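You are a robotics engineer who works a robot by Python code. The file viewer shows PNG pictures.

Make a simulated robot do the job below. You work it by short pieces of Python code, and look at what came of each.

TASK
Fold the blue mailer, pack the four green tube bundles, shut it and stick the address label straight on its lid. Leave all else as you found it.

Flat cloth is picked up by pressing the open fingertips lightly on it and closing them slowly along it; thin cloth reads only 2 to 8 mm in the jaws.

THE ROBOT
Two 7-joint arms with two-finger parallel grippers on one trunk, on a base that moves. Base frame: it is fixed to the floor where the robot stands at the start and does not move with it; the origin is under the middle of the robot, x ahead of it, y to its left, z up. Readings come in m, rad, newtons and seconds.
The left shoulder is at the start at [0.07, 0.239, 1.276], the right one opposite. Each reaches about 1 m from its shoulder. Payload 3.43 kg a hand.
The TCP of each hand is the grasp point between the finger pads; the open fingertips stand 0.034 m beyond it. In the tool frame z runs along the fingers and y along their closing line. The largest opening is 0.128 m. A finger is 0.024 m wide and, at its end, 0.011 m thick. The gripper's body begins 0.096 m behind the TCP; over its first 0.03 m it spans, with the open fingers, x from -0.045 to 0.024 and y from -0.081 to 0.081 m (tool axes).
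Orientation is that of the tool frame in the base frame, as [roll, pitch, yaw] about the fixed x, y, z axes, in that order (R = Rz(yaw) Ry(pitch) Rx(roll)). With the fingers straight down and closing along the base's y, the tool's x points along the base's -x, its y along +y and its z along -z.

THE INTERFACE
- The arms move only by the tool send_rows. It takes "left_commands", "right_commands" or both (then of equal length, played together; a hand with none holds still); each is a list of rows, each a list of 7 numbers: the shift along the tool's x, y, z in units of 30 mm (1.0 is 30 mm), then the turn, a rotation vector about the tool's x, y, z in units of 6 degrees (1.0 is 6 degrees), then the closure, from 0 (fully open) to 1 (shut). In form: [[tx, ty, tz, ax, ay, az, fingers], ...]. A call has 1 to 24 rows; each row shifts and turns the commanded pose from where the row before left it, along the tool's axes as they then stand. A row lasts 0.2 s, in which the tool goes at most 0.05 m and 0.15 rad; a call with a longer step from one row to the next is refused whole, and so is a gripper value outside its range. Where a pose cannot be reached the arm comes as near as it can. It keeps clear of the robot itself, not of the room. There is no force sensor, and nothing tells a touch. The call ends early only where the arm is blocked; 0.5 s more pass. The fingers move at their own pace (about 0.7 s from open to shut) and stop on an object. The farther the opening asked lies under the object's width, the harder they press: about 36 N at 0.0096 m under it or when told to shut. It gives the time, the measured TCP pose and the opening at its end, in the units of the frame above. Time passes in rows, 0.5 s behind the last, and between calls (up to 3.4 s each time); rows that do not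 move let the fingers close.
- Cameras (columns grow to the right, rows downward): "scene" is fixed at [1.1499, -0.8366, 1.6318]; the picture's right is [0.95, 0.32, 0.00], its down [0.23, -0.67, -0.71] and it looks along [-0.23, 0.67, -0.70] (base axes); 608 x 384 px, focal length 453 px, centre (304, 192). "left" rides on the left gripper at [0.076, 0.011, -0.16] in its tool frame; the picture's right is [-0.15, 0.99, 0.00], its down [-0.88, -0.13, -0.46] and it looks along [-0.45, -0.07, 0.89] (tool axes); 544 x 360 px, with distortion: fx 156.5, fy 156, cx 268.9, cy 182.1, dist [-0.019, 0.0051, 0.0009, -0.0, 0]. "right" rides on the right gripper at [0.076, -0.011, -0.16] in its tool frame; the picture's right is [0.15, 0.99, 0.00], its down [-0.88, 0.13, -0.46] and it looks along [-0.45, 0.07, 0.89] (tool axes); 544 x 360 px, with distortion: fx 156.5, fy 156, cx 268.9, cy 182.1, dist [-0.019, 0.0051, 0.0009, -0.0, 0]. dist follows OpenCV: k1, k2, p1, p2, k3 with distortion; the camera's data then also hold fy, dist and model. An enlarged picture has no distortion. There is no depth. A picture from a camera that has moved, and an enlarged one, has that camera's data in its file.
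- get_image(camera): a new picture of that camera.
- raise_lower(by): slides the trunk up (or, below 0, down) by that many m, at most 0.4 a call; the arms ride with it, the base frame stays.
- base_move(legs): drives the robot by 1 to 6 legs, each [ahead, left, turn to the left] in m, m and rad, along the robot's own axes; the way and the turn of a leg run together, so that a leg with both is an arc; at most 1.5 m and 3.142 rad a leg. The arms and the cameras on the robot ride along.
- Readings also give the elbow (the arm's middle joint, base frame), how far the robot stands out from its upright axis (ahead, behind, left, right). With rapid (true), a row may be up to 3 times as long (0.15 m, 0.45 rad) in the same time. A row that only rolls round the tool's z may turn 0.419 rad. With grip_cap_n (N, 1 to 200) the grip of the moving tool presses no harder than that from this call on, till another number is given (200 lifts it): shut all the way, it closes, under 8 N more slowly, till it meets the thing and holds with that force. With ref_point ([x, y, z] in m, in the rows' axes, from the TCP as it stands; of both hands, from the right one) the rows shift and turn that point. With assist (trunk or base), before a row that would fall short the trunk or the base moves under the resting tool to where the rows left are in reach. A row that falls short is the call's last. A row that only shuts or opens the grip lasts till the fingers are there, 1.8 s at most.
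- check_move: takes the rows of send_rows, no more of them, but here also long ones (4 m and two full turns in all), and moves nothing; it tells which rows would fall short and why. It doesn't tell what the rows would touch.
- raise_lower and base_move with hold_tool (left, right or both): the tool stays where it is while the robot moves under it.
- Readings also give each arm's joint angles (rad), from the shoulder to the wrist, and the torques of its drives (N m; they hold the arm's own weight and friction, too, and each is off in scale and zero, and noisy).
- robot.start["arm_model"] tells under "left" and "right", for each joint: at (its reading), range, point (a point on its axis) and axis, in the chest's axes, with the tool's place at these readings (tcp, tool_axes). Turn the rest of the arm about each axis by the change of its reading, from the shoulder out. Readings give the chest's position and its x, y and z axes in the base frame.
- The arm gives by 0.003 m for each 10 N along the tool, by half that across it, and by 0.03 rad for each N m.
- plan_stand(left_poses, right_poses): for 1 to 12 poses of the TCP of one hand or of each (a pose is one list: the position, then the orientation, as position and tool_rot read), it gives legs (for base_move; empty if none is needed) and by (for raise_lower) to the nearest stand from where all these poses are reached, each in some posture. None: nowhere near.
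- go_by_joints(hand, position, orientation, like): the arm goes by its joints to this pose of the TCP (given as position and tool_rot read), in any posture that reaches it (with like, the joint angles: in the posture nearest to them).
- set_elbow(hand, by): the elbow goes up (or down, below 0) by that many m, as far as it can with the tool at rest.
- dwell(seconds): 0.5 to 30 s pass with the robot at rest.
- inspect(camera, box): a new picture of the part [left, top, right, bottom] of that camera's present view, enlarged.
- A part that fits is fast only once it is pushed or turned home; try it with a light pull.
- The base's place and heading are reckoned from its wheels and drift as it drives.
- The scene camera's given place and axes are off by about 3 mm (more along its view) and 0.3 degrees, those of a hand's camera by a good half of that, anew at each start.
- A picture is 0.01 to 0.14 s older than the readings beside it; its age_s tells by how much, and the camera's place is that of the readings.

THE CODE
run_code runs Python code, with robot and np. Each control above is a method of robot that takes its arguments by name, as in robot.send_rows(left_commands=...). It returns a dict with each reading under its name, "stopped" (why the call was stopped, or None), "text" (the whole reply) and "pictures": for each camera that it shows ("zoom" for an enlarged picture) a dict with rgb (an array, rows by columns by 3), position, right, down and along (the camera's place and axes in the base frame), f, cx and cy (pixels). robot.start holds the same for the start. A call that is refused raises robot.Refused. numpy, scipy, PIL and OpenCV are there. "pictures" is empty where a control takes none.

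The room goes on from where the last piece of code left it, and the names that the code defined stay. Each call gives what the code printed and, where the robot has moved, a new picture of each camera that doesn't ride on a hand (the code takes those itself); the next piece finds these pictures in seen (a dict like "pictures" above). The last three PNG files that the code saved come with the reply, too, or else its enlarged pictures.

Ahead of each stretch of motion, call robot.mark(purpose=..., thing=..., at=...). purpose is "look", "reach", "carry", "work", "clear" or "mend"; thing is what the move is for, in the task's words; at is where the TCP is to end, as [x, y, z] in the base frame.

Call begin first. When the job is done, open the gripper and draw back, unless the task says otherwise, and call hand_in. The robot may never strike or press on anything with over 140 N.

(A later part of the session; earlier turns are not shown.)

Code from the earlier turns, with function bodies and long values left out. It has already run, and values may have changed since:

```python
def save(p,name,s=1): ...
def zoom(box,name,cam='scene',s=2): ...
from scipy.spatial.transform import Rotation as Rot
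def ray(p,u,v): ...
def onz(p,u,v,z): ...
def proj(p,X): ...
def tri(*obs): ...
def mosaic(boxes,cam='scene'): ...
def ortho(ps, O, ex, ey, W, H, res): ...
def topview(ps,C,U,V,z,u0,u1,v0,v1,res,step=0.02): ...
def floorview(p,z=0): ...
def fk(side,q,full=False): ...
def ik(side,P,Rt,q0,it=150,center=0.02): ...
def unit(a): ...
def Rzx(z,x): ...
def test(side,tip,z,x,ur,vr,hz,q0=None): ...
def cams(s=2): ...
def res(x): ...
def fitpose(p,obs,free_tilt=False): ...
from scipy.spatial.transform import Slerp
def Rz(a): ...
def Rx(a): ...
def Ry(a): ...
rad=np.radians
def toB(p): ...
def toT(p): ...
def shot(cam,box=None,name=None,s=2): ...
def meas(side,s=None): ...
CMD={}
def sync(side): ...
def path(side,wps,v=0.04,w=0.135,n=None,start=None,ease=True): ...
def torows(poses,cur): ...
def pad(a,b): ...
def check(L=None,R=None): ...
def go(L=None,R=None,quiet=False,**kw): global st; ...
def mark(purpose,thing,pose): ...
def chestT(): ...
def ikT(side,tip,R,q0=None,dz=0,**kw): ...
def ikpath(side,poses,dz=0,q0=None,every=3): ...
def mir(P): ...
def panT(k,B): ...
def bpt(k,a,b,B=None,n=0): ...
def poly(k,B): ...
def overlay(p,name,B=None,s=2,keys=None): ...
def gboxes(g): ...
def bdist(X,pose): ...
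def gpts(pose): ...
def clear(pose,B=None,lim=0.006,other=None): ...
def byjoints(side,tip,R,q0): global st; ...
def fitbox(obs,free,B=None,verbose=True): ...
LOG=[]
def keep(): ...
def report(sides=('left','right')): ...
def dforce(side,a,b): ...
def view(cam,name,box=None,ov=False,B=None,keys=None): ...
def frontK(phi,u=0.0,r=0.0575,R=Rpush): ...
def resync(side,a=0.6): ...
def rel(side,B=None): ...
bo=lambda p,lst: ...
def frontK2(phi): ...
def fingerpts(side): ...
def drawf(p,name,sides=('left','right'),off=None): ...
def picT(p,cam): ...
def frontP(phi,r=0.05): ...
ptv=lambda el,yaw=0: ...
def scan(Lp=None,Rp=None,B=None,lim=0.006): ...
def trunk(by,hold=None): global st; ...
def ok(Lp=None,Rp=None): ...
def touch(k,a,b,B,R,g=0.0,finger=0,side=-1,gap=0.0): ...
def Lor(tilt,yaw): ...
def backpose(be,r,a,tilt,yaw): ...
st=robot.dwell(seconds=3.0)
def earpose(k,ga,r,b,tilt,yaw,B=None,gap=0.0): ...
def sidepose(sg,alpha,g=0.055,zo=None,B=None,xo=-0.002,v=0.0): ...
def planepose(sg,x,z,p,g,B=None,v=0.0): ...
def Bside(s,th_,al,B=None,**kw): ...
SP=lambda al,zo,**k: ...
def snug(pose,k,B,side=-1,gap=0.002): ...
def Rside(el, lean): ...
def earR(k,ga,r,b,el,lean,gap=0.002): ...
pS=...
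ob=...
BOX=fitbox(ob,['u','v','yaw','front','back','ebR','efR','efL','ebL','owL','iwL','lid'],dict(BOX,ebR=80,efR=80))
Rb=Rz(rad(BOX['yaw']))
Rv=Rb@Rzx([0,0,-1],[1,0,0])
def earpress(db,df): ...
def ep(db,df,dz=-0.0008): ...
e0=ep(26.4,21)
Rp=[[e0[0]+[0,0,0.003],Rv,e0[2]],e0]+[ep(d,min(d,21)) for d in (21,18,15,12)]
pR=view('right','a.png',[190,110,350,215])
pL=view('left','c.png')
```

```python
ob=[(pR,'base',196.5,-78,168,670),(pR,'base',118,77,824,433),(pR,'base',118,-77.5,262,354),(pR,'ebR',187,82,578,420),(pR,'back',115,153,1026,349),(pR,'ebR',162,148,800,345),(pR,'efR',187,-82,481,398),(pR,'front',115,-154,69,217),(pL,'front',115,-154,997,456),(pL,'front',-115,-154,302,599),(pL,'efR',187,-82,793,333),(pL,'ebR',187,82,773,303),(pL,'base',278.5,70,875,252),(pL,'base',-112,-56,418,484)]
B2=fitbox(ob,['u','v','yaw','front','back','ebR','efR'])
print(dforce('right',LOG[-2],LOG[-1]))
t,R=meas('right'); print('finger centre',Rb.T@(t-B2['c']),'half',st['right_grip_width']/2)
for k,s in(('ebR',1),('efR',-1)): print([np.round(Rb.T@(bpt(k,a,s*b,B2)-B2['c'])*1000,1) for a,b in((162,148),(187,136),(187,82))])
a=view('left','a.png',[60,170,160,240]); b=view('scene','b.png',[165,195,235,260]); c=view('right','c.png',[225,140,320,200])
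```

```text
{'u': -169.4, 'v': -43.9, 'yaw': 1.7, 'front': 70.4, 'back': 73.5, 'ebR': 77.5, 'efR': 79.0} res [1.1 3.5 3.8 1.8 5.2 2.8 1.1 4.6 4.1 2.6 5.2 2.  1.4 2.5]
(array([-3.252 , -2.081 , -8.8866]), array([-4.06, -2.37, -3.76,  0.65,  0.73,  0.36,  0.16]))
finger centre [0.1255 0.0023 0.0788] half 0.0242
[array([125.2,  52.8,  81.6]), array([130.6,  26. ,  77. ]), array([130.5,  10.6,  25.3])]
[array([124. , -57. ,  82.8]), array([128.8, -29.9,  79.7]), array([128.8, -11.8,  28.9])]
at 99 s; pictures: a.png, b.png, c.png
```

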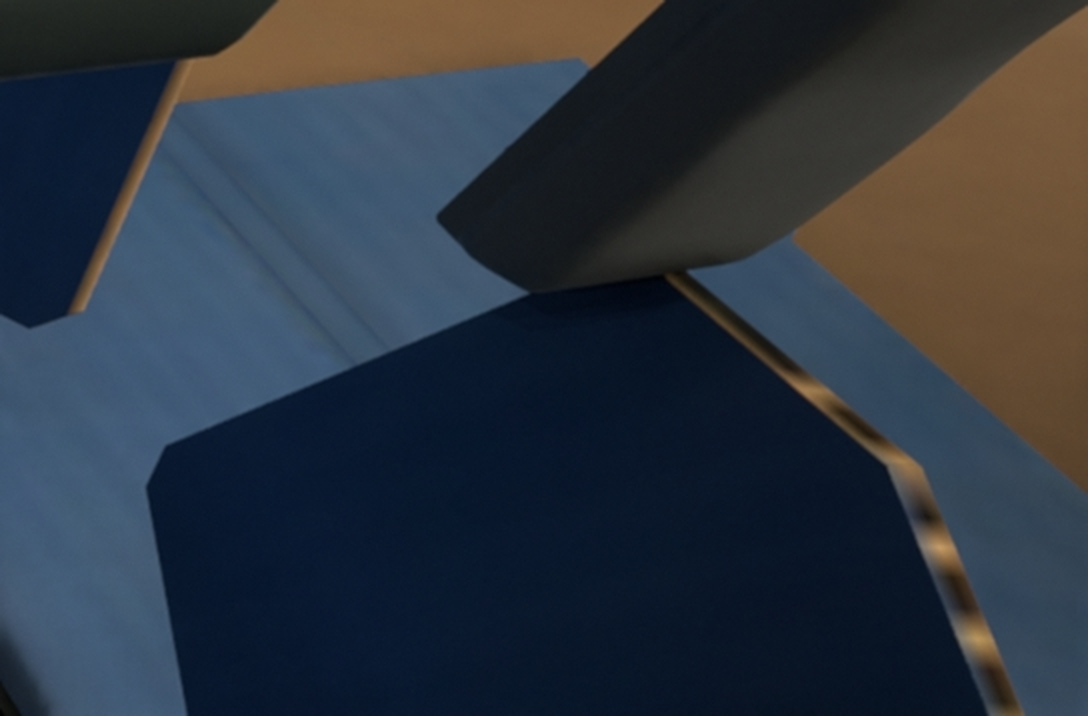

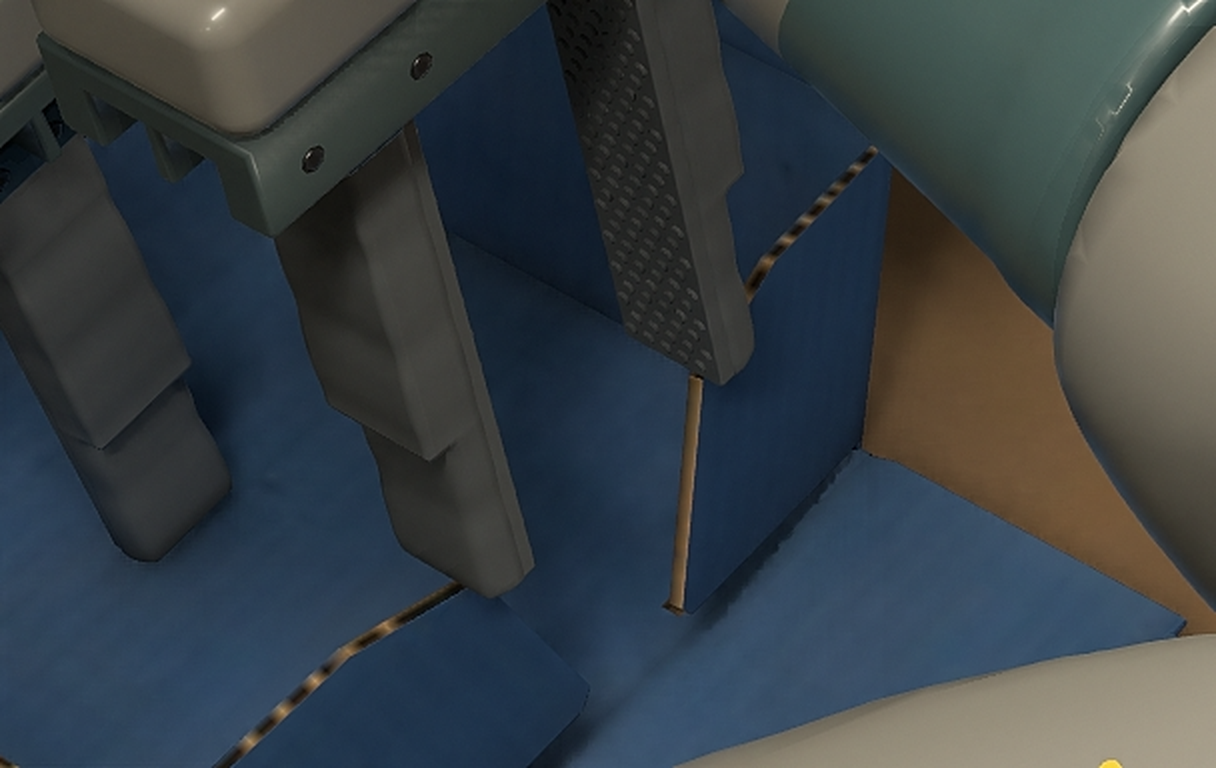

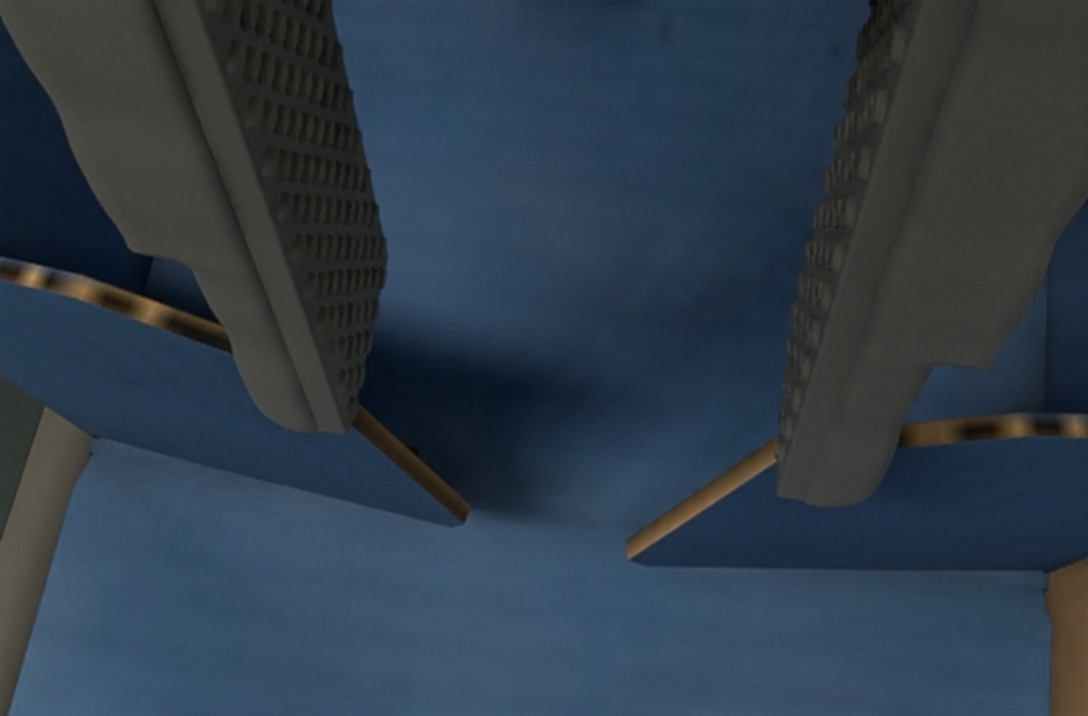

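```python
BOX=B2
CMD['right'][0]=CMD['right'][0]+[-0.001,0.002,0]   # the arm's standing offset from its aim
def ep2(g,z): return [BOX['c']+Rb@np.array([0.1275,0.0,z]),Rv,g]
Rp=[ep2(CMD['right'][2],0.0825),ep2(CMD['right'][2],0.084),ep2(0.072,0.084),ep2(0.072,0.084),ep2(0.072,0.080),ep2(0.072,0.0775),ep2(0.072,0.0755),ep2(0.065,0.074),ep2(0.058,0.0725),ep2(0.051,0.0715)]
mark('mend','blue mailer right ears',ep2(0.02,0.06))
go(R=Rp)
pR=view('right','a.png',[190,110,350,215]); pL=view('left','c.png')
```

```text
left tip [-192.1  -55.9    1.8] dev [2.3 1.9 6.3] rot [ 0.42 -0.15  0.13] w 0.0694 q [ 1.36  0.36 -1.55  1.97  1.26 -1.6   1.6 ] el [-0.53 -0.11  0.27]
right tip [-41.8 -39.3  75.7] dev [0.2 0.7 4.2] rot [ 0.27 -0.11 -0.44] w 0.0501 q [ 1.48  0.59 -1.47  1.98  1.51 -1.64 -0.2 ] el [ 0.28 -0.14  0.32]
t 101.2 chest z 1.1585 None {"right joints allow a turn about the tool's z of": [3.142, -2.793]}
at 101 s; pictures: scene, a.png, c.png
```

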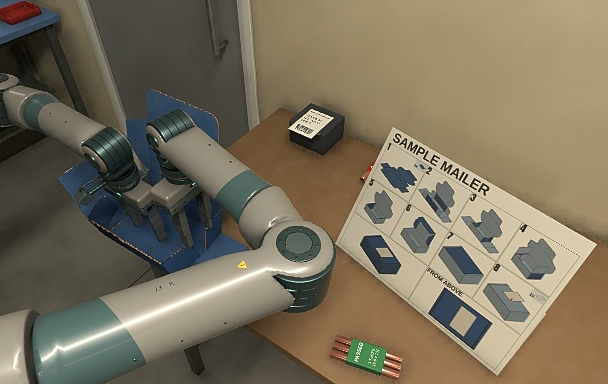

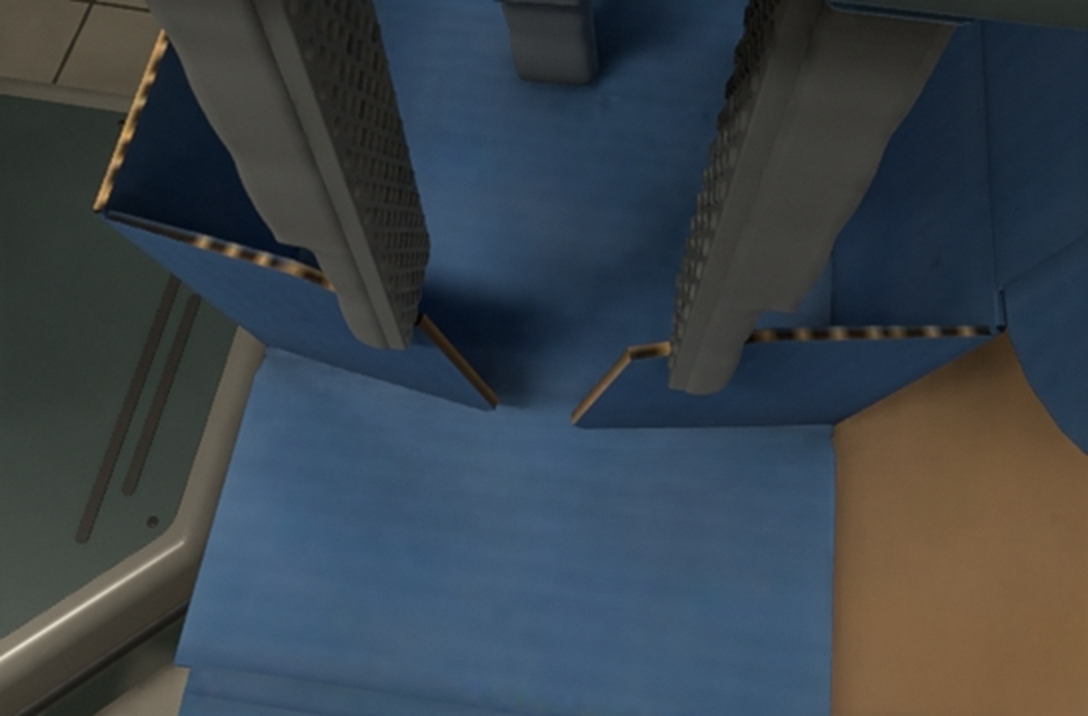

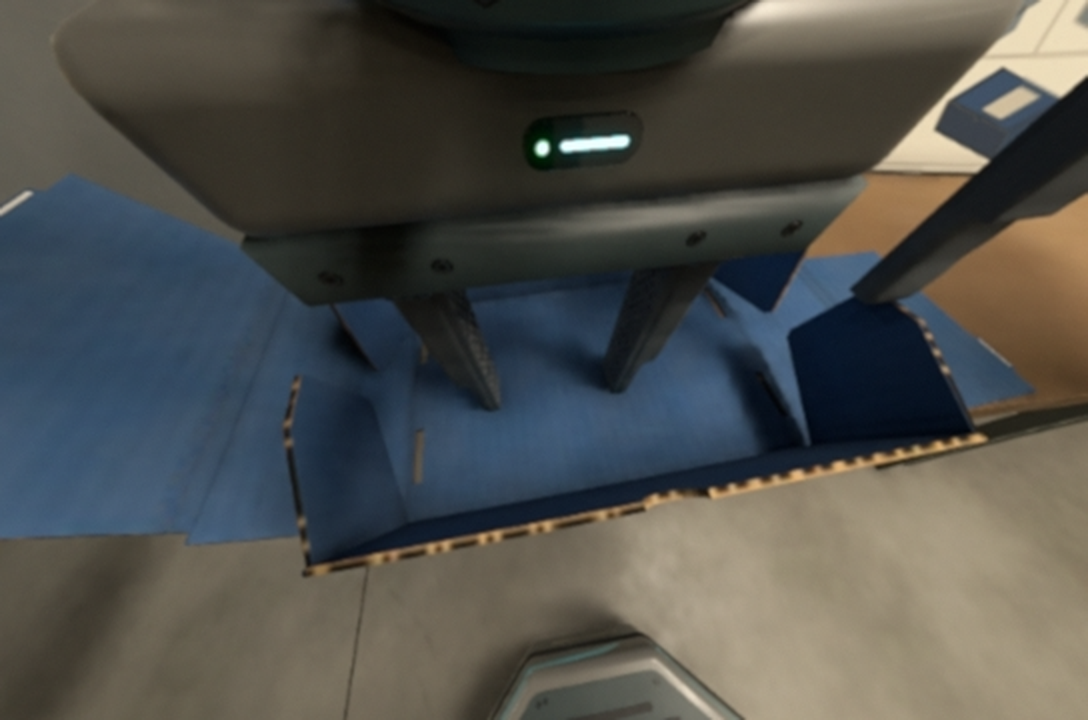

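```python
def ep2(g,z,v=-0.0015): return [BOX['c']+Rb@np.array([0.128,v,z]),Rv,g]
Rp=[ep2(0.051,0.0695),ep2(0.051,0.068),ep2(0.045,0.0665),ep2(0.039,0.0655)]
go(R=Rp); print(dforce('right',LOG[-4],LOG[-1]))
pR=view('right','a.png',[190,110,350,215]); pL=view('left','c.png')
```

```text
left tip [-192.3  -55.9    1.8] dev [2.2 1.9 6.3] rot [ 0.36 -0.03  0.14] w 0.0694 q [ 1.36  0.36 -1.55  1.97  1.26 -1.6   1.6 ] el [-0.53 -0.11  0.27]
right tip [-40.9 -40.9  72.7] dev [0.5 0.6 7.2] rot [ 0.67 -0.21 -0.1 ] w 0.0385 q [ 1.48  0.6  -1.48  1.99  1.5  -1.64 -0.2 ] el [ 0.28 -0.14  0.32]
t 102.2 chest z 1.1585 None {"right joints allow a turn about the tool's z of": [3.142, -2.793]}
(array([  0.9691,  -4.7757, -11.3592]), array([-6.46,  0.46, -5.27,  1.74,  0.88,  0.3 , -0.05]))
at 102 s; pictures: scene, a.png, c.png
```

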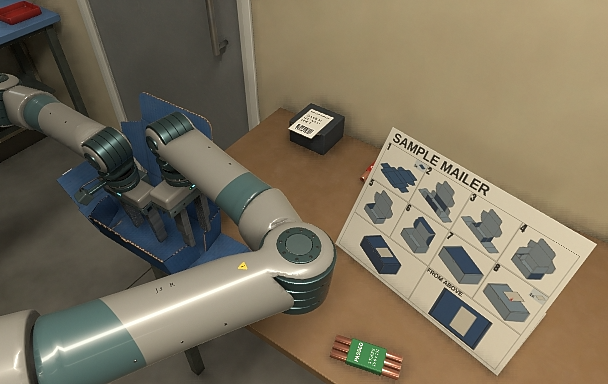

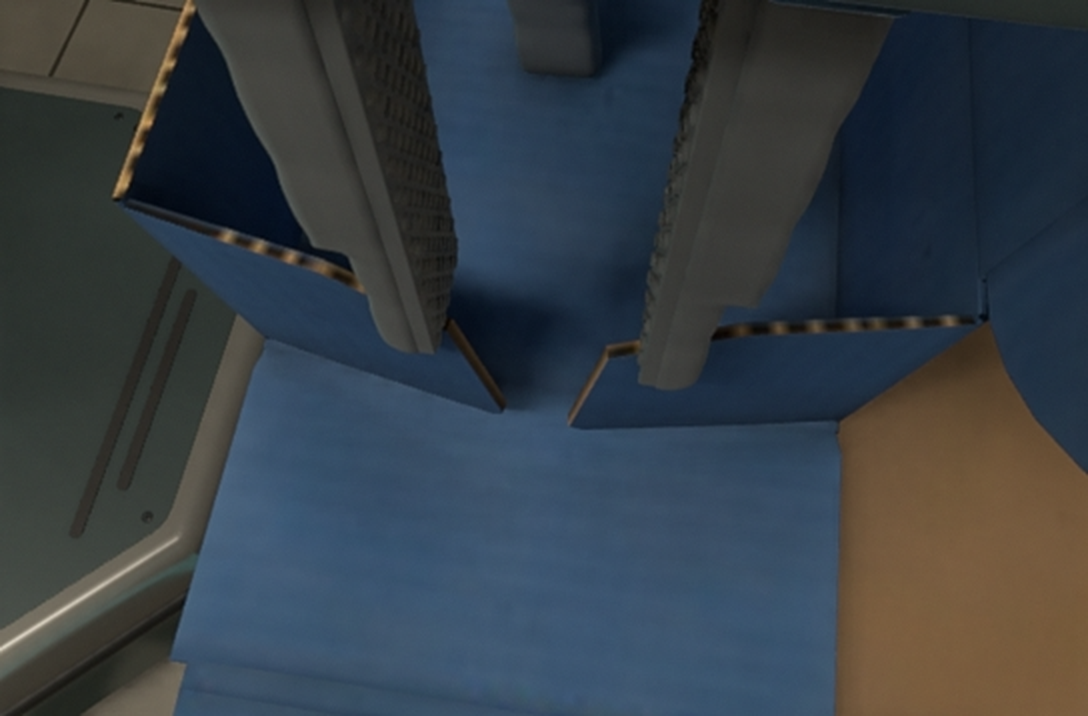

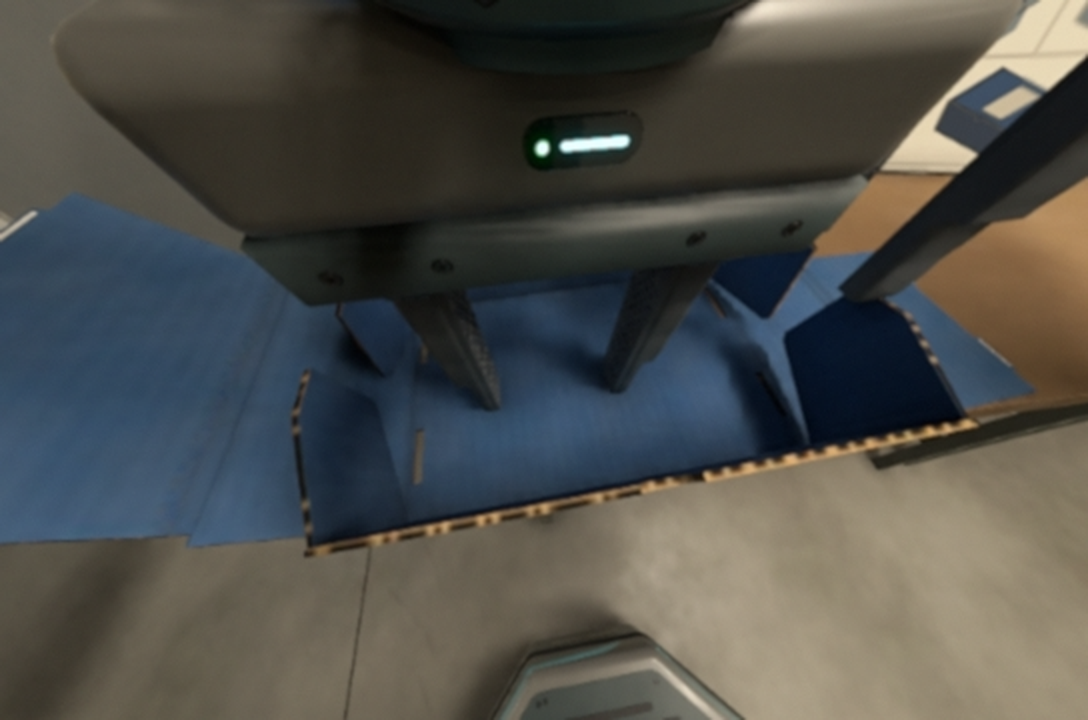

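```python
ob=[(pR,'base',196.5,-78,172,660),(pR,'base',118,77,838,423),(pR,'base',118,-77.5,264,340),(pR,'ebR',187,82,571,423),(pR,'ebR',187,136,608,349),(pR,'back',115,153,982,320),(pR,'efR',187,-82,504,408),(pR,'front',115,-154,118,197),(pL,'front',115,-154,977,422),(pL,'front',-115,-154,304,553),(pL,'efR',187,-82,784,338),(pL,'base',278.5,-71,1035,392),(pL,'base',-112,-56,418,484),(pL,'owL',-196.5,-77.5,187,547),(pL,'iwL',-278.5,70,76,193),(pL,'efL',-187,-136,306,371),(pL,'ebL',-187,82,383,373)]
BOX=fitbox(ob,['u','v','yaw','front','back','ebR','efR','owL','iwL','efL','ebL'])
Rb=Rz(rad(BOX['yaw'])); R_=Rb@Lor(6,0)
al0=BOX['topL']+BOX['iwL']
P1=[([touch('owL',-118-r,0,Bside('L',th_,al0),R_,gap=-0.001),R_,0.0],Bside('L',th_,al0)) for th_,r in [(36,64),(52,62),(68,58),(79,56),(86,56)]]
Lp=path('left',[(CMD['left'][0]+[0,0,0.035],None,0.06,0.03),(bpt('base',-70,-10,n=118),Lor(80,0),0.03),(bpt('base',-200,-5,n=148),Lor(52,0),0.0),(bpt('base',-268,0,n=118),Lor(28,0),0.0),(bpt('base',-262,0,n=55),Lor(10,0),0.0),(P1[0][0][0]+[-0.02,0,-0.004],R_,0,0.035)])
scan(Lp); Lp2=path('left',[(*p,0.014) for p,_ in P1],start=Lp[-1]); print(len(Lp),len(Lp2),ok(Lp+Lp2))
```

```text
{'u': -168.9, 'v': -44.1, 'yaw': 2.0, 'front': 79.7, 'back': 83.4, 'ebR': 77.0, 'efR': 77.2, 'owL': 32.8, 'iwL': 16.8, 'efL': 73.0, 'ebL': 76.4} res [3.1 2.5 3.8 1.  0.6 7.  0.5 5.3 5.6 3.5 4.9 3.  2.  1.4 0.6 2.5 1.8]
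0 L [('hand', 'body', 25.3)] R []
1 L [('hand', 'body', 29.6)] R []
16 7 True
at 102 s; pictures: scene
```

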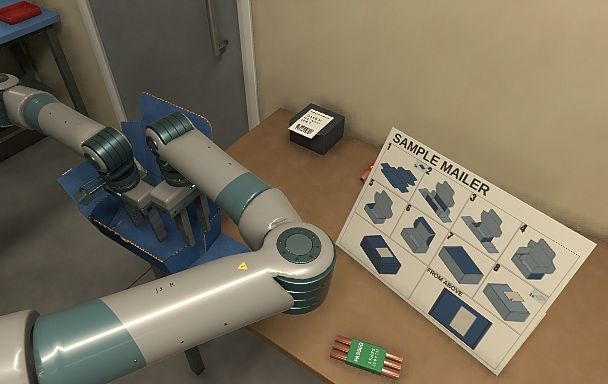

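```python
mark('reach','blue mailer left side wall',Lp[-1]); go(L=Lp)
pR=view('right','a.png'); pS=view('scene','b.png',[30,80,270,280],ov=True)
```

```text
left tip [-366.6  -50.    23.9] dev [-1.5  0.3 -0.6] rot [ 0.06 -0.03 -0.05] w 0.0002 q [ 0.49  0.96 -0.78  1.59  2.56 -1.09 -0.14] el [-0.74 -0.37  0.13]
right tip [-42.8 -40.7  72.2] dev [-1.4  0.8  6.7] rot [ 0.5 -0.1 -0.1] w 0.0379 q [ 1.48  0.6  -1.47  1.99  1.51 -1.64 -0.21] el [ 0.28 -0.13  0.32]
t 105.9 chest z 1.1534 None {"left joints allow a turn about the tool's z of": [3.316, -3.316]}
at 106 s; pictures: scene, a.png, b.png
```

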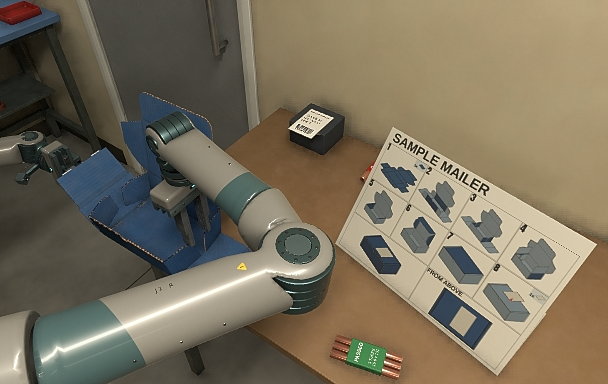

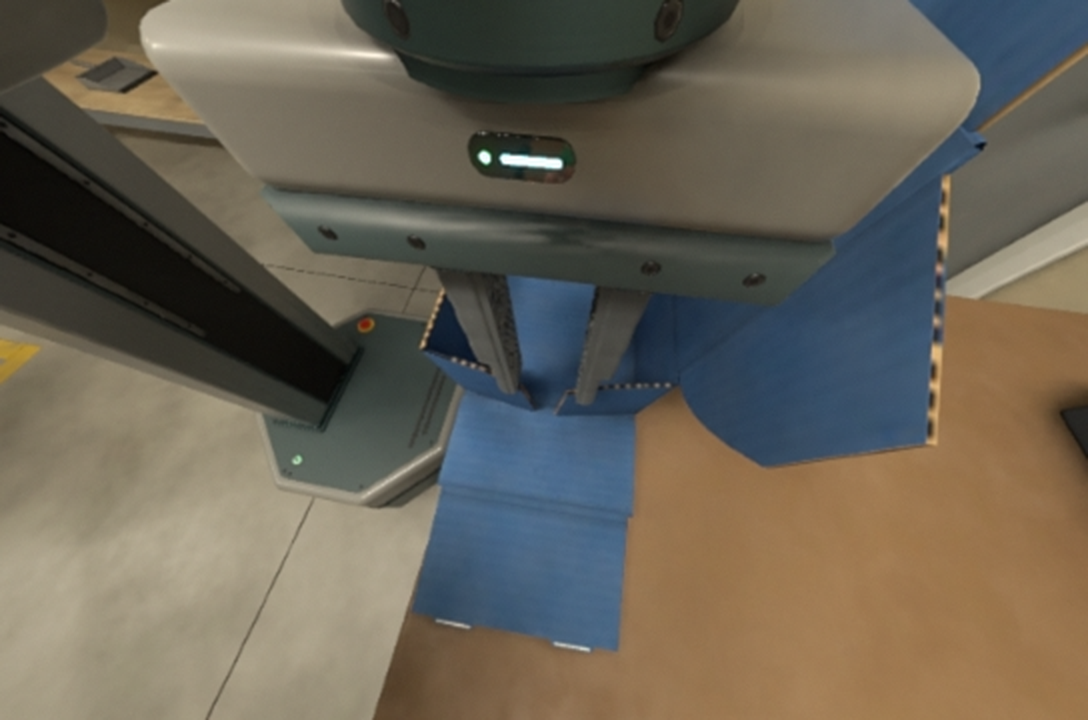

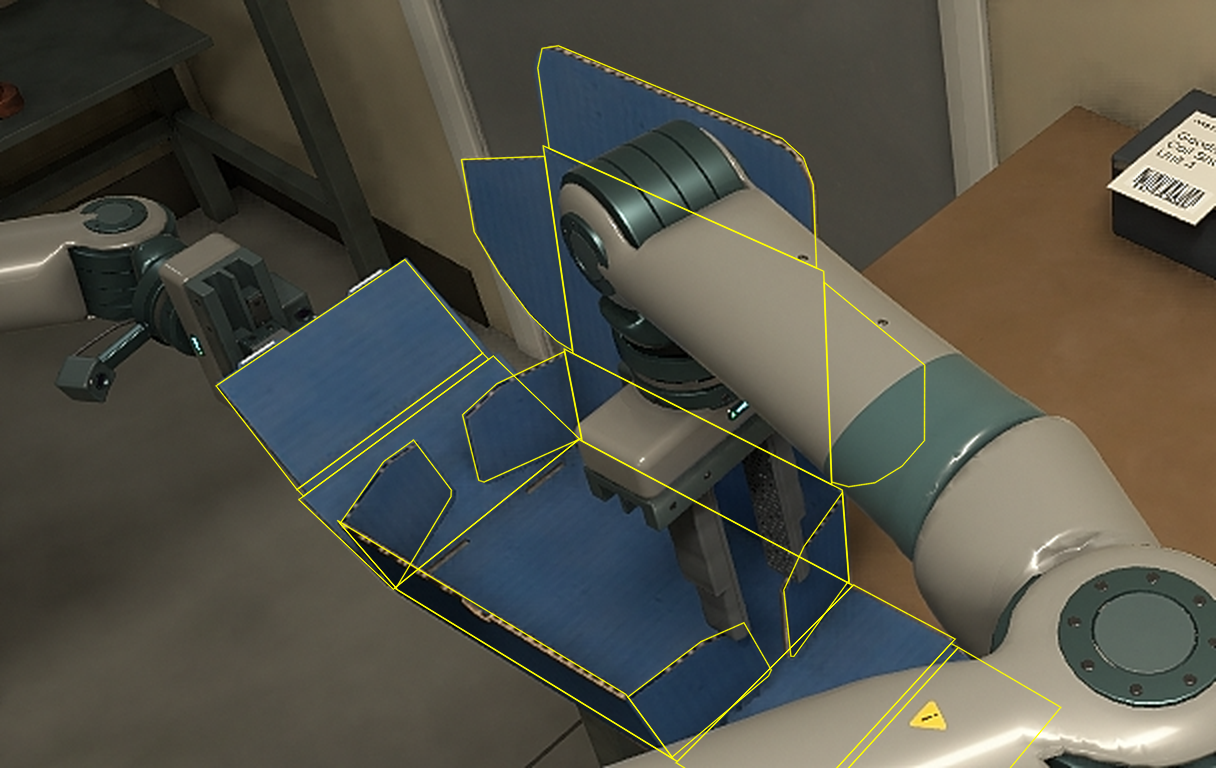

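```python
resync('left',0.4)
Lp2=path('left',[(*p,0.012) for p,_ in P1])
mark('work','blue mailer left side wall',Lp2[-1]); go(L=Lp2)
pR=view('right','a.png',[190,110,350,215]); pS=view('scene','b.png',[50,110,250,280]); overlay(pS,'c.png',Bside('L',86,al0,ebL=88,efL=88))
```

```text
left tip [-294.8  -48.2   55.5] dev [-0.4  0.3 -0.1] rot [ 0.06 -0.03  0.07] w 0.0002 q [ 0.54  0.91 -0.82  1.74  2.47 -0.93  0.01] el [-0.73 -0.35  0.12]
right tip [-42.6 -40.6  72.1] dev [-1.2  1.   6.6] rot [ 0.55 -0.1  -0.1 ] w 0.0381 q [ 1.48  0.6  -1.47  1.99  1.51 -1.64 -0.21] el [ 0.28 -0.13  0.32]
t 108.9 chest z 1.1534 None {"left joints allow a turn about the tool's z of": [3.316, -3.316]}
at 109 s; pictures: scene, a.png, b.png, c.png
```

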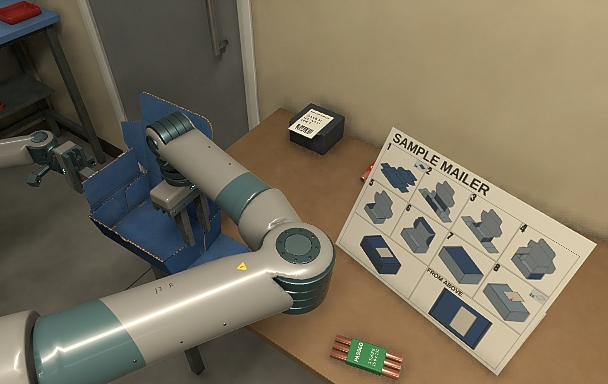

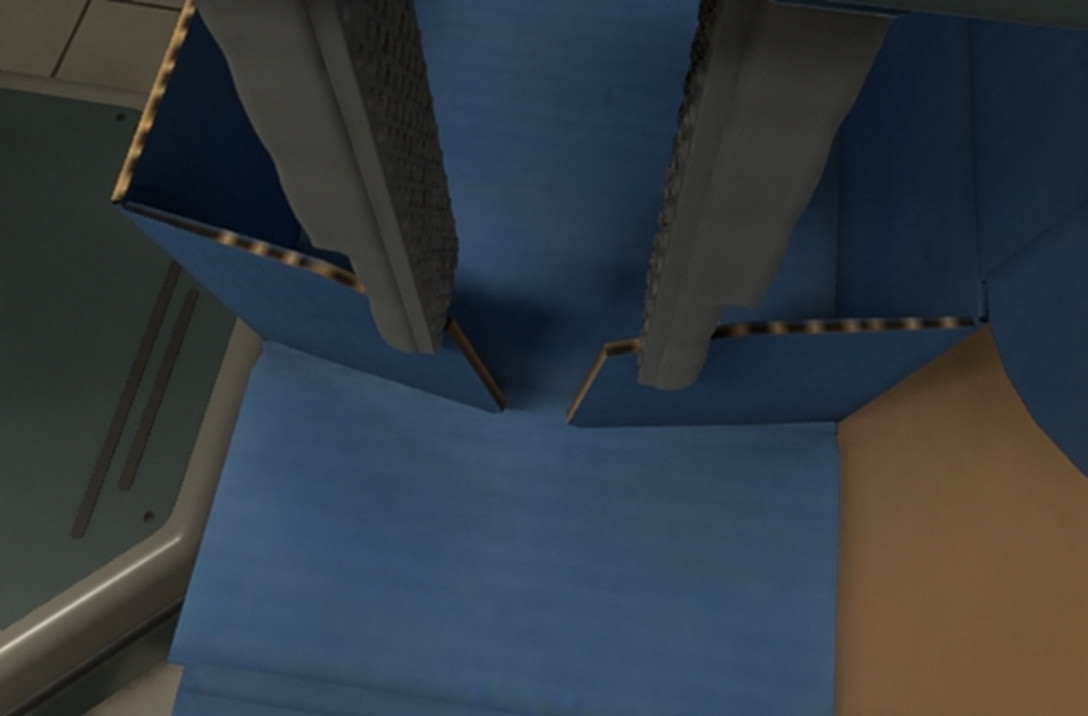

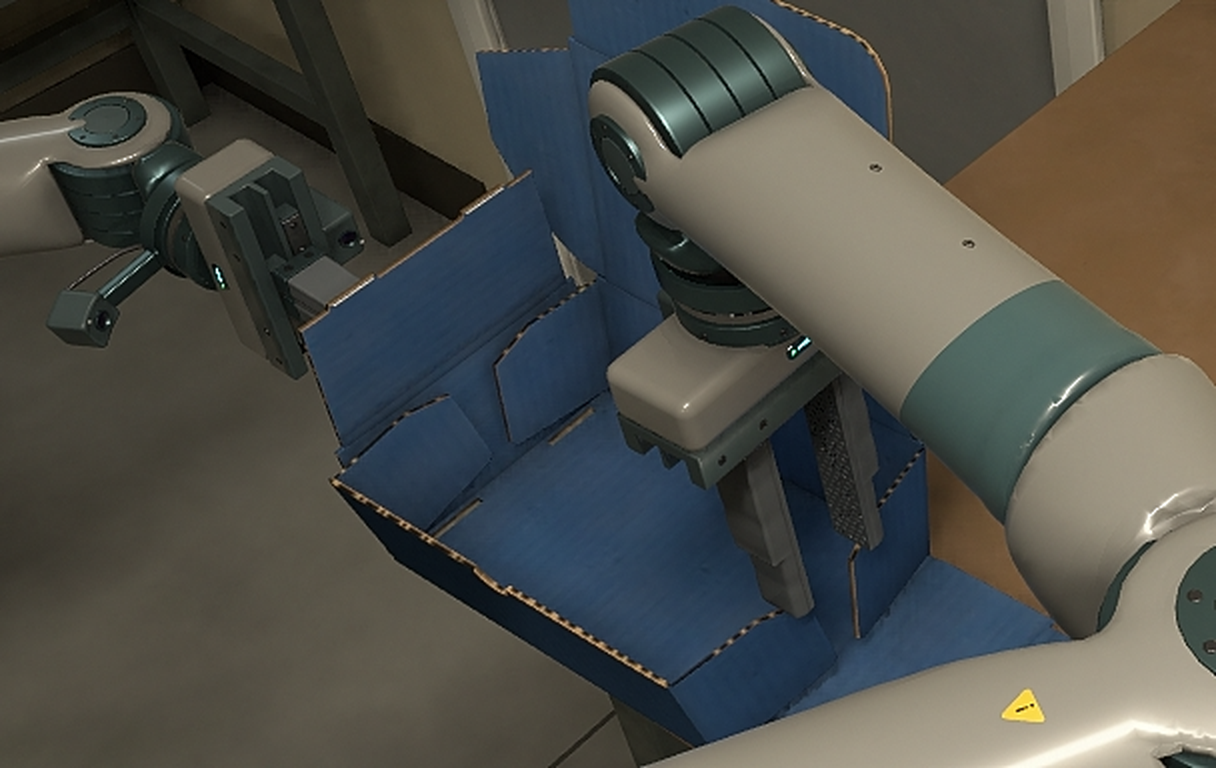

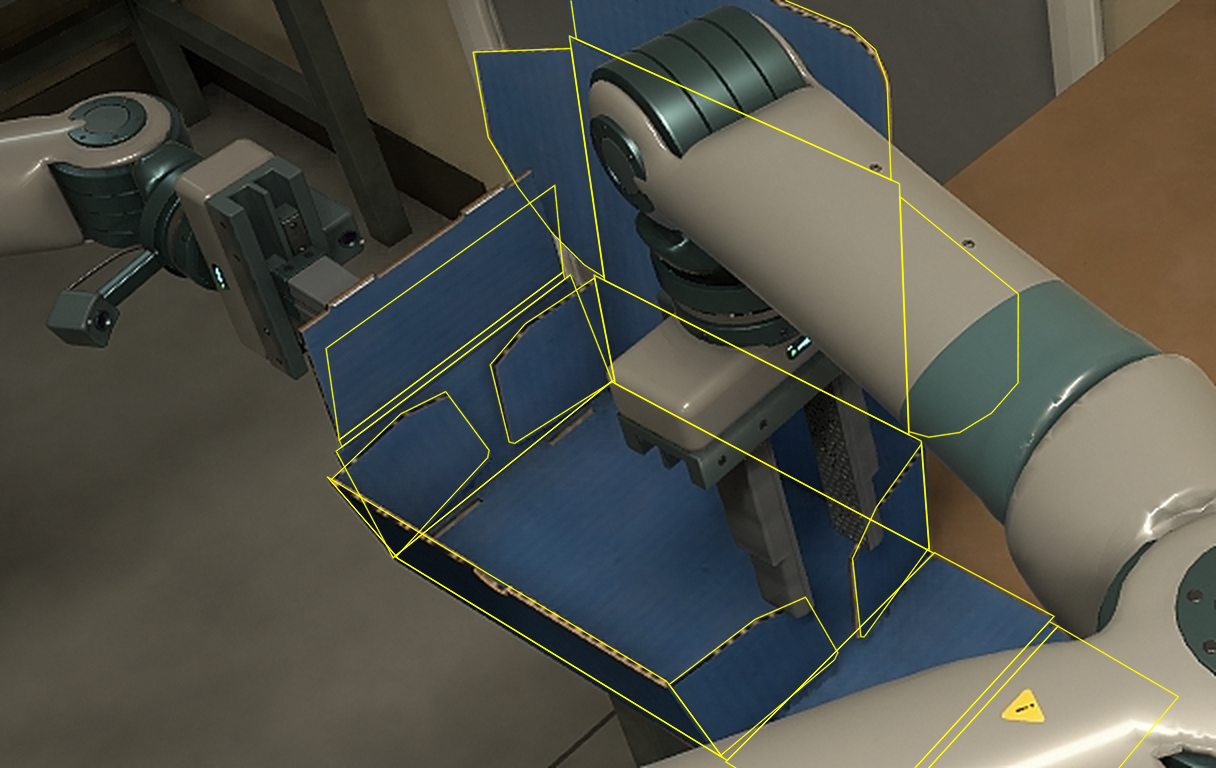

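```python
c=CMD['right'][0].copy()
Rp=[[c+Rb@np.array([0,dv,dz]),Rv,g] for g,dv,dz in [(0.034,0.0006,-0.002),(0.029,0.0012,-0.004),(0.024,0.0018,-0.006),(0.019,0.0024,-0.0075)]]
mark('work','blue mailer right ears',Rp[-1]); go(R=Rp)
pR=view('right','a.png',[190,110,350,215]); pS=view('scene','b.png',[50,110,250,280])
```

```text
left tip [-294.8  -48.6   55.7] dev [-0.4 -0.1  0.1] rot [ 0.06 -0.03  0.07] w 0.0002 q [ 0.54  0.91 -0.82  1.74  2.47 -0.93  0.02] el [-0.73 -0.35  0.12]
right tip [-42.2 -39.7  64.5] dev [-0.7 -0.6  6.5] rot [ 0.16 -0.34 -0.21] w 0.0176 q [ 1.47  0.59 -1.48  1.98  1.5  -1.64 -0.21] el [ 0.28 -0.14  0.31]
t 109.9 chest z 1.1534 None {"right joints allow a turn about the tool's z of": [3.142, -2.793]}
at 110 s; pictures: scene, a.png, b.png
```

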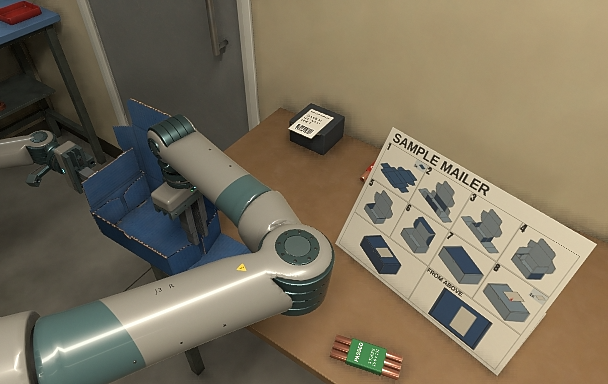

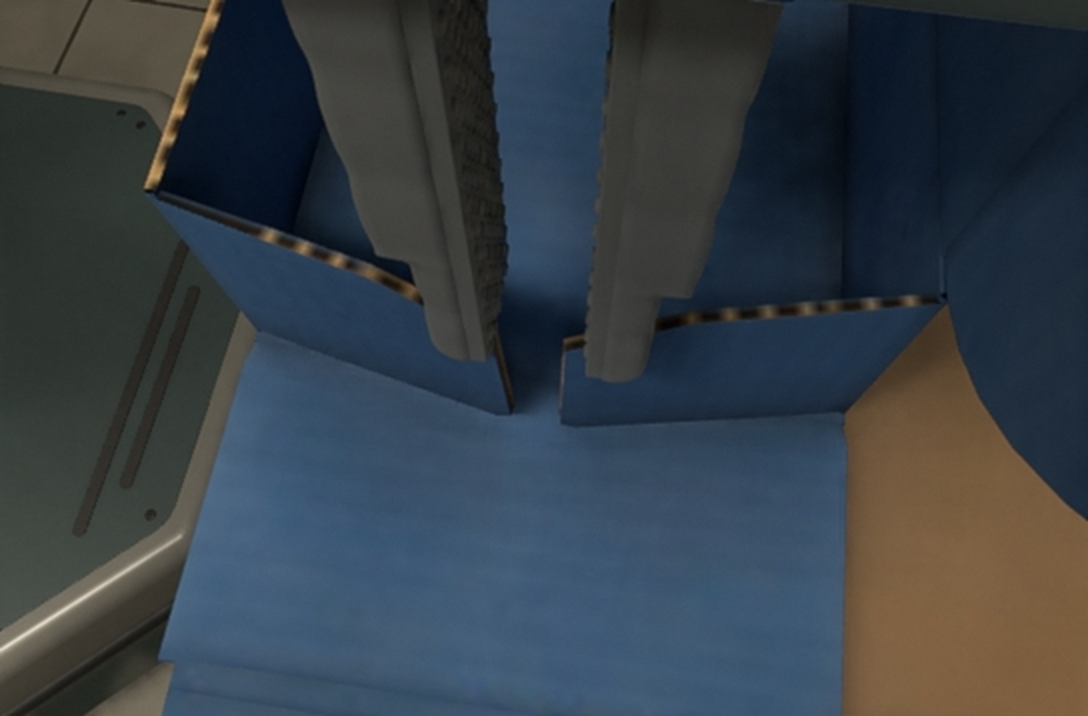

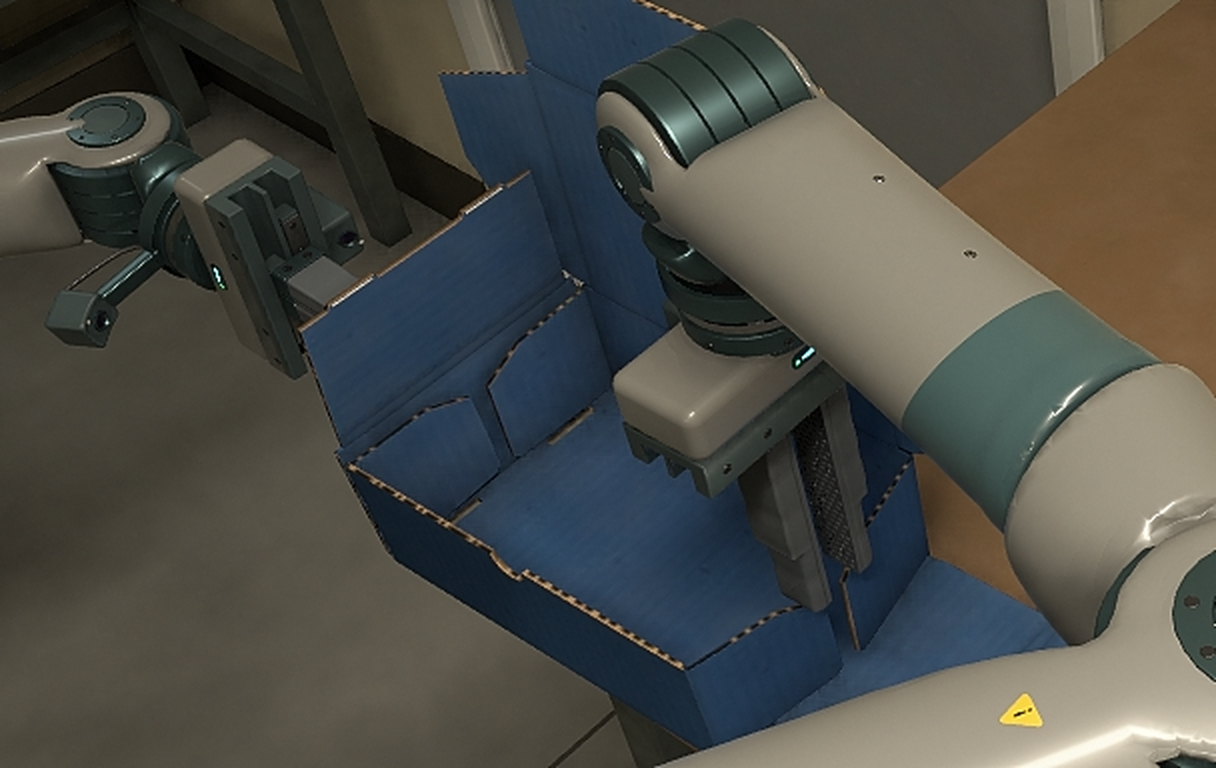

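```python
ob=[(pS,'base',-112,-25,478,500),(pS,'base',-112,24.5,550,443),(pS,'base',-112,55,592,409),(pS,'base',115,77,929,556),(pS,'front',115,-154,686,668),(pS,'front',-115,-154,350,466),(pS,'back',115,153,914,454),(pS,'back',-115,153,580,287),(pS,'lid',-107,301,528,63),(pS,'flL',-176,270,441,73),(pS,'iwL',-278.5,70,529,172),(pS,'iwL',-278.5,-71,300,329),(pS,'owL',-196.5,-77.5,336,452),(pS,'efL',-187,-136,468,398),(pS,'ebL',-187,136,488,384),(pS,'ebR',187,136,843,583),(pS,'ebR',187,82,858,648)]
BOX=fitbox(ob,['u','v','yaw','front','back','lid','flL','owL','iwL','efL','ebL','ebR'],dict(BOX,owL=86,iwL=0,efL=88,ebL=88,front=88,back=90))
Rb=Rz(rad(BOX['yaw']))
for al,zo in [(12,-0.021),(30,-0.021),(50,-0.021),(70,-0.022),(90,-0.024),(108,-0.028),(122,-0.034),(133,-0.042)]:
    ps=sidepose(-1,al,0.055,zo,xo=-0.0015)[0]; print(al,clear(ps,Bside('L',90,al),0.001,other=CMD['right']))
```

```text
{'u': -166.8, 'v': -45.3, 'yaw': 1.9, 'front': 88.3, 'back': 89.6, 'lid': -1.4, 'flL': 3.8, 'owL': 85.2, 'iwL': 5.1, 'efL': 88.8, 'ebL': 88.9, 'ebR': 78.8} res [1.4 0.9 1.  1.6 1.  2.1 1.2 2.  0.4 0.3 0.8 1.4 0.6 0.8 1.2 1.3 1.2]
12 []
30 []
50 []
70 [('iwL', 'f-tip', 1.0)]
90 [('iwL', 'f-tip', 0.8)]
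108 []
122 []
133 []
at 110 s; pictures: none, as the robot has not moved
```

```python
SP=lambda al,g,zo,xo=-0.0015: sidepose(-1,al,g,zo,xo=xo)[0]
ks=[(10,0.08,-0.022),(25,0.08,-0.023),(40,0.08,-0.025),(55,0.075,-0.025),(70,0.07,-0.025),(82,0.065,-0.025),(94,0.06,-0.026)]
for k in ks: print(k,np.round(sidepose(-1,*k)[1:],3))
p0=SP(*ks[0]); c0=CMD['left']
Lp=[[c0[0]+(p0[0]-c0[0])*f,Slerp([0,1],Rot.from_matrix([c0[1],p0[1]]))(f).as_matrix(),0.08*max(0,f2)] for f,f2 in ((0.25,0.1),(0.5,0.35),(0.75,0.6),(1.0,0.85),(1.0,1.0))]
def interp2(a,b,n):
    return [[a[0]+(b[0]-a[0])*f,Slerp([0,1],Rot.from_matrix([a[1],b[1]]))(f).as_matrix(),b[2] if f==1 else a[2]] for f in np.arange(1,n+1)/n]
for k in ks[1:]: Lp+=interp2(Lp[-1],SP(*k),2)
print(len(Lp),np.abs(np.array(torows(Lp,CMD['left']))[:,:6]).max(0))
mark('work','blue mailer left inner wall',SP(133,0.055,-0.042))
go(L=Lp[:11])
pS=view('scene','a.png',[50,110,250,280]); pL=view('left','b.png')
```

```text
(10, 0.08, -0.022) [0.052 6.897]
(25, 0.08, -0.023) [ 0.052 17.026]
(40, 0.08, -0.025) [ 0.052 26.689]
(55, 0.075, -0.025) [ 0.05  36.441]
(70, 0.07, -0.025) [ 0.049 46.455]
(82, 0.065, -0.025) [ 0.048 54.427]
(94, 0.06, -0.026) [ 0.047 61.658]
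17 [0.0076 0.341  0.1291 0.8462 0.0057 0.0006]
left tip [-265.4  -48.2   83.6] dev [-1.2  0.2  1. ] rot [ 0.12 -0.1   0.2 ] w 0.0751 q [ 1.04  0.96 -1.18  2.    1.87 -0.88  0.81] el [-0.74 -0.27  0.23]
right tip [-42.2 -39.7  63.4] dev [-0.8 -0.6  5.4] rot [ 0.1  -0.46 -0.1 ] w 0.0176 q [ 1.47  0.59 -1.48  1.98  1.5  -1.64 -0.21] el [ 0.28 -0.14  0.31]
t 112.7 chest z 1.1537 None {"left joints allow a turn about the tool's z of": [3.84, -2.269]}
at 113 s; pictures: scene, a.png, b.png
```

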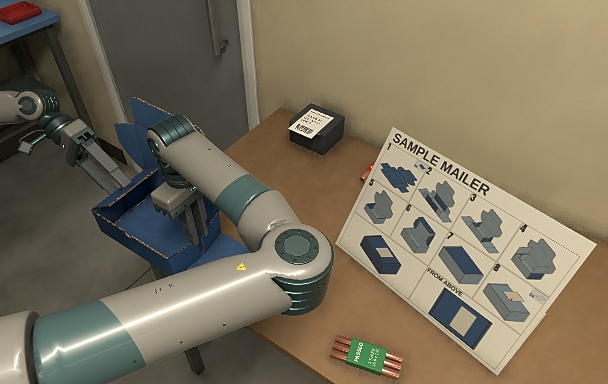

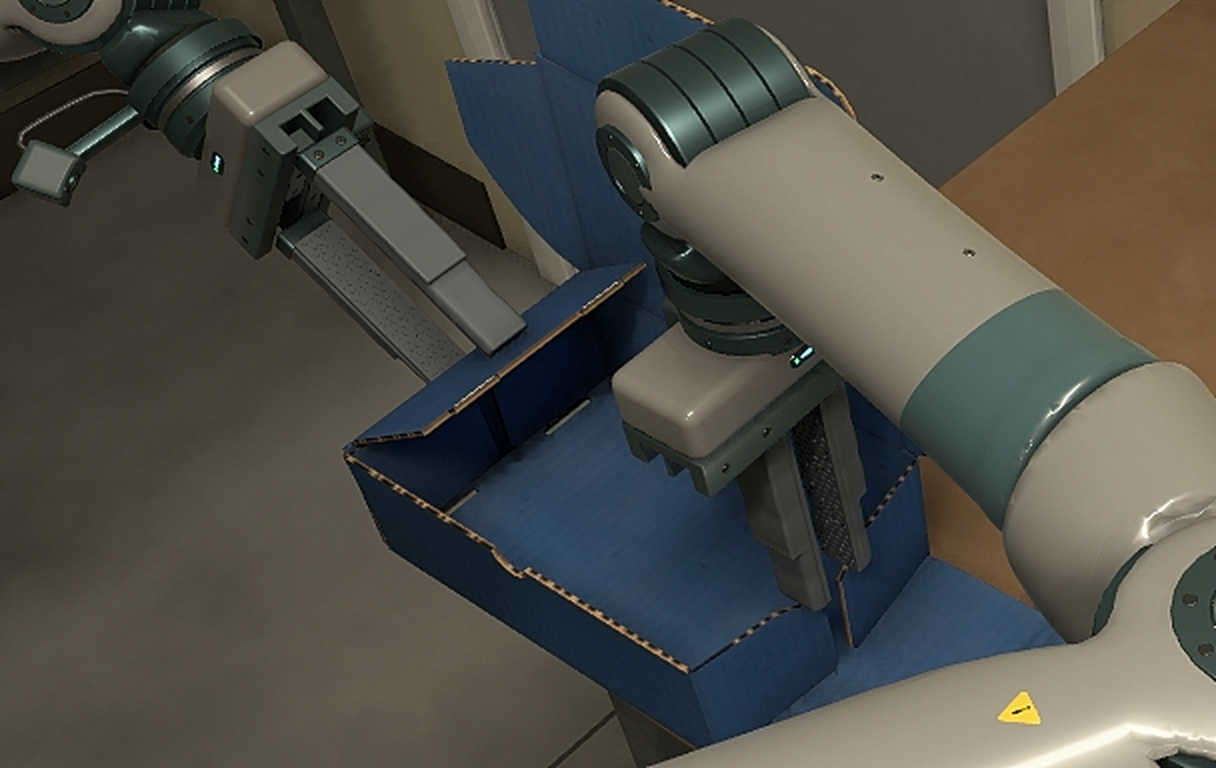

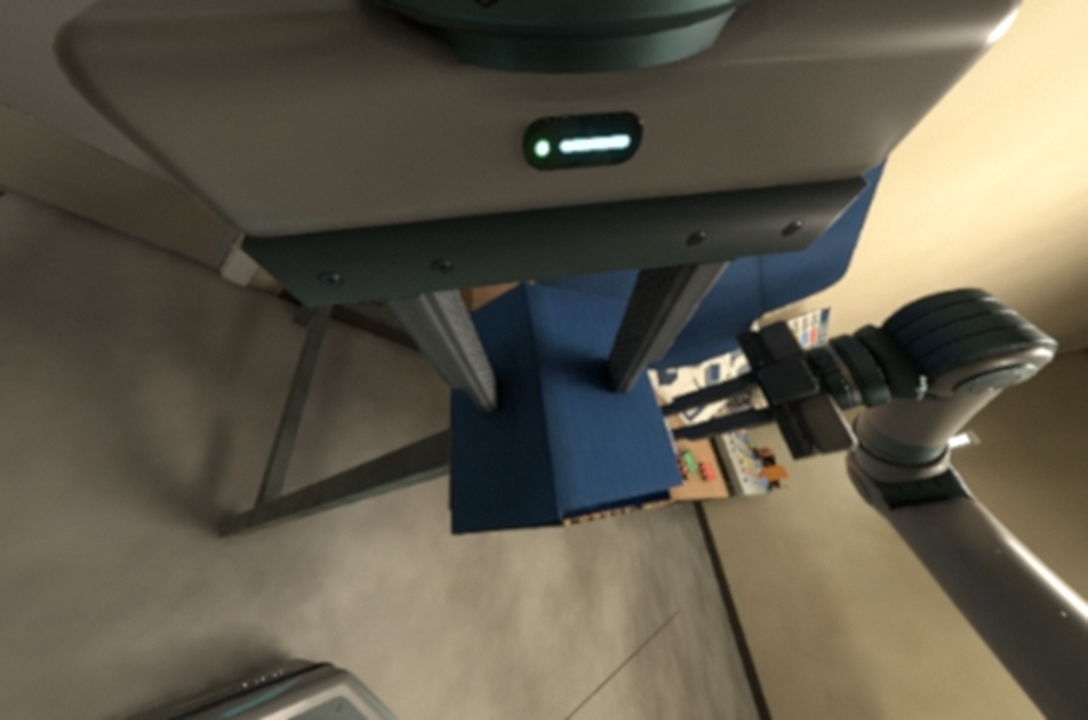

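```python
Lp=Lp[11:]
for k in [(106,0.055,-0.027),(117,0.055,-0.032)]: Lp+=interp2(Lp[-1],SP(*k),2)
go(L=Lp)
pS=view('scene','a.png',[50,110,250,280]); pL=view('left','b.png')
```

```text
left tip [-259.   -48.6   52.9] dev [ 0.6 -0.3  1. ] rot [ 0.23  0.12 -0.02] w 0.0559 q [ 1.41  0.65 -1.47  2.02  1.5  -1.4   1.38] el [-0.64 -0.16  0.3 ]
right tip [-42.1 -39.7  64.3] dev [-0.6 -0.6  6.3] rot [ 0.16 -0.34 -0.16] w 0.0176 q [ 1.47  0.59 -1.48  1.98  1.5  -1.64 -0.21] el [ 0.28 -0.14  0.31]
t 115.6 chest z 1.156 None {"left joints allow a turn about the tool's z of": [4.363, -1.571]}
at 116 s; pictures: scene, a.png, b.png
```

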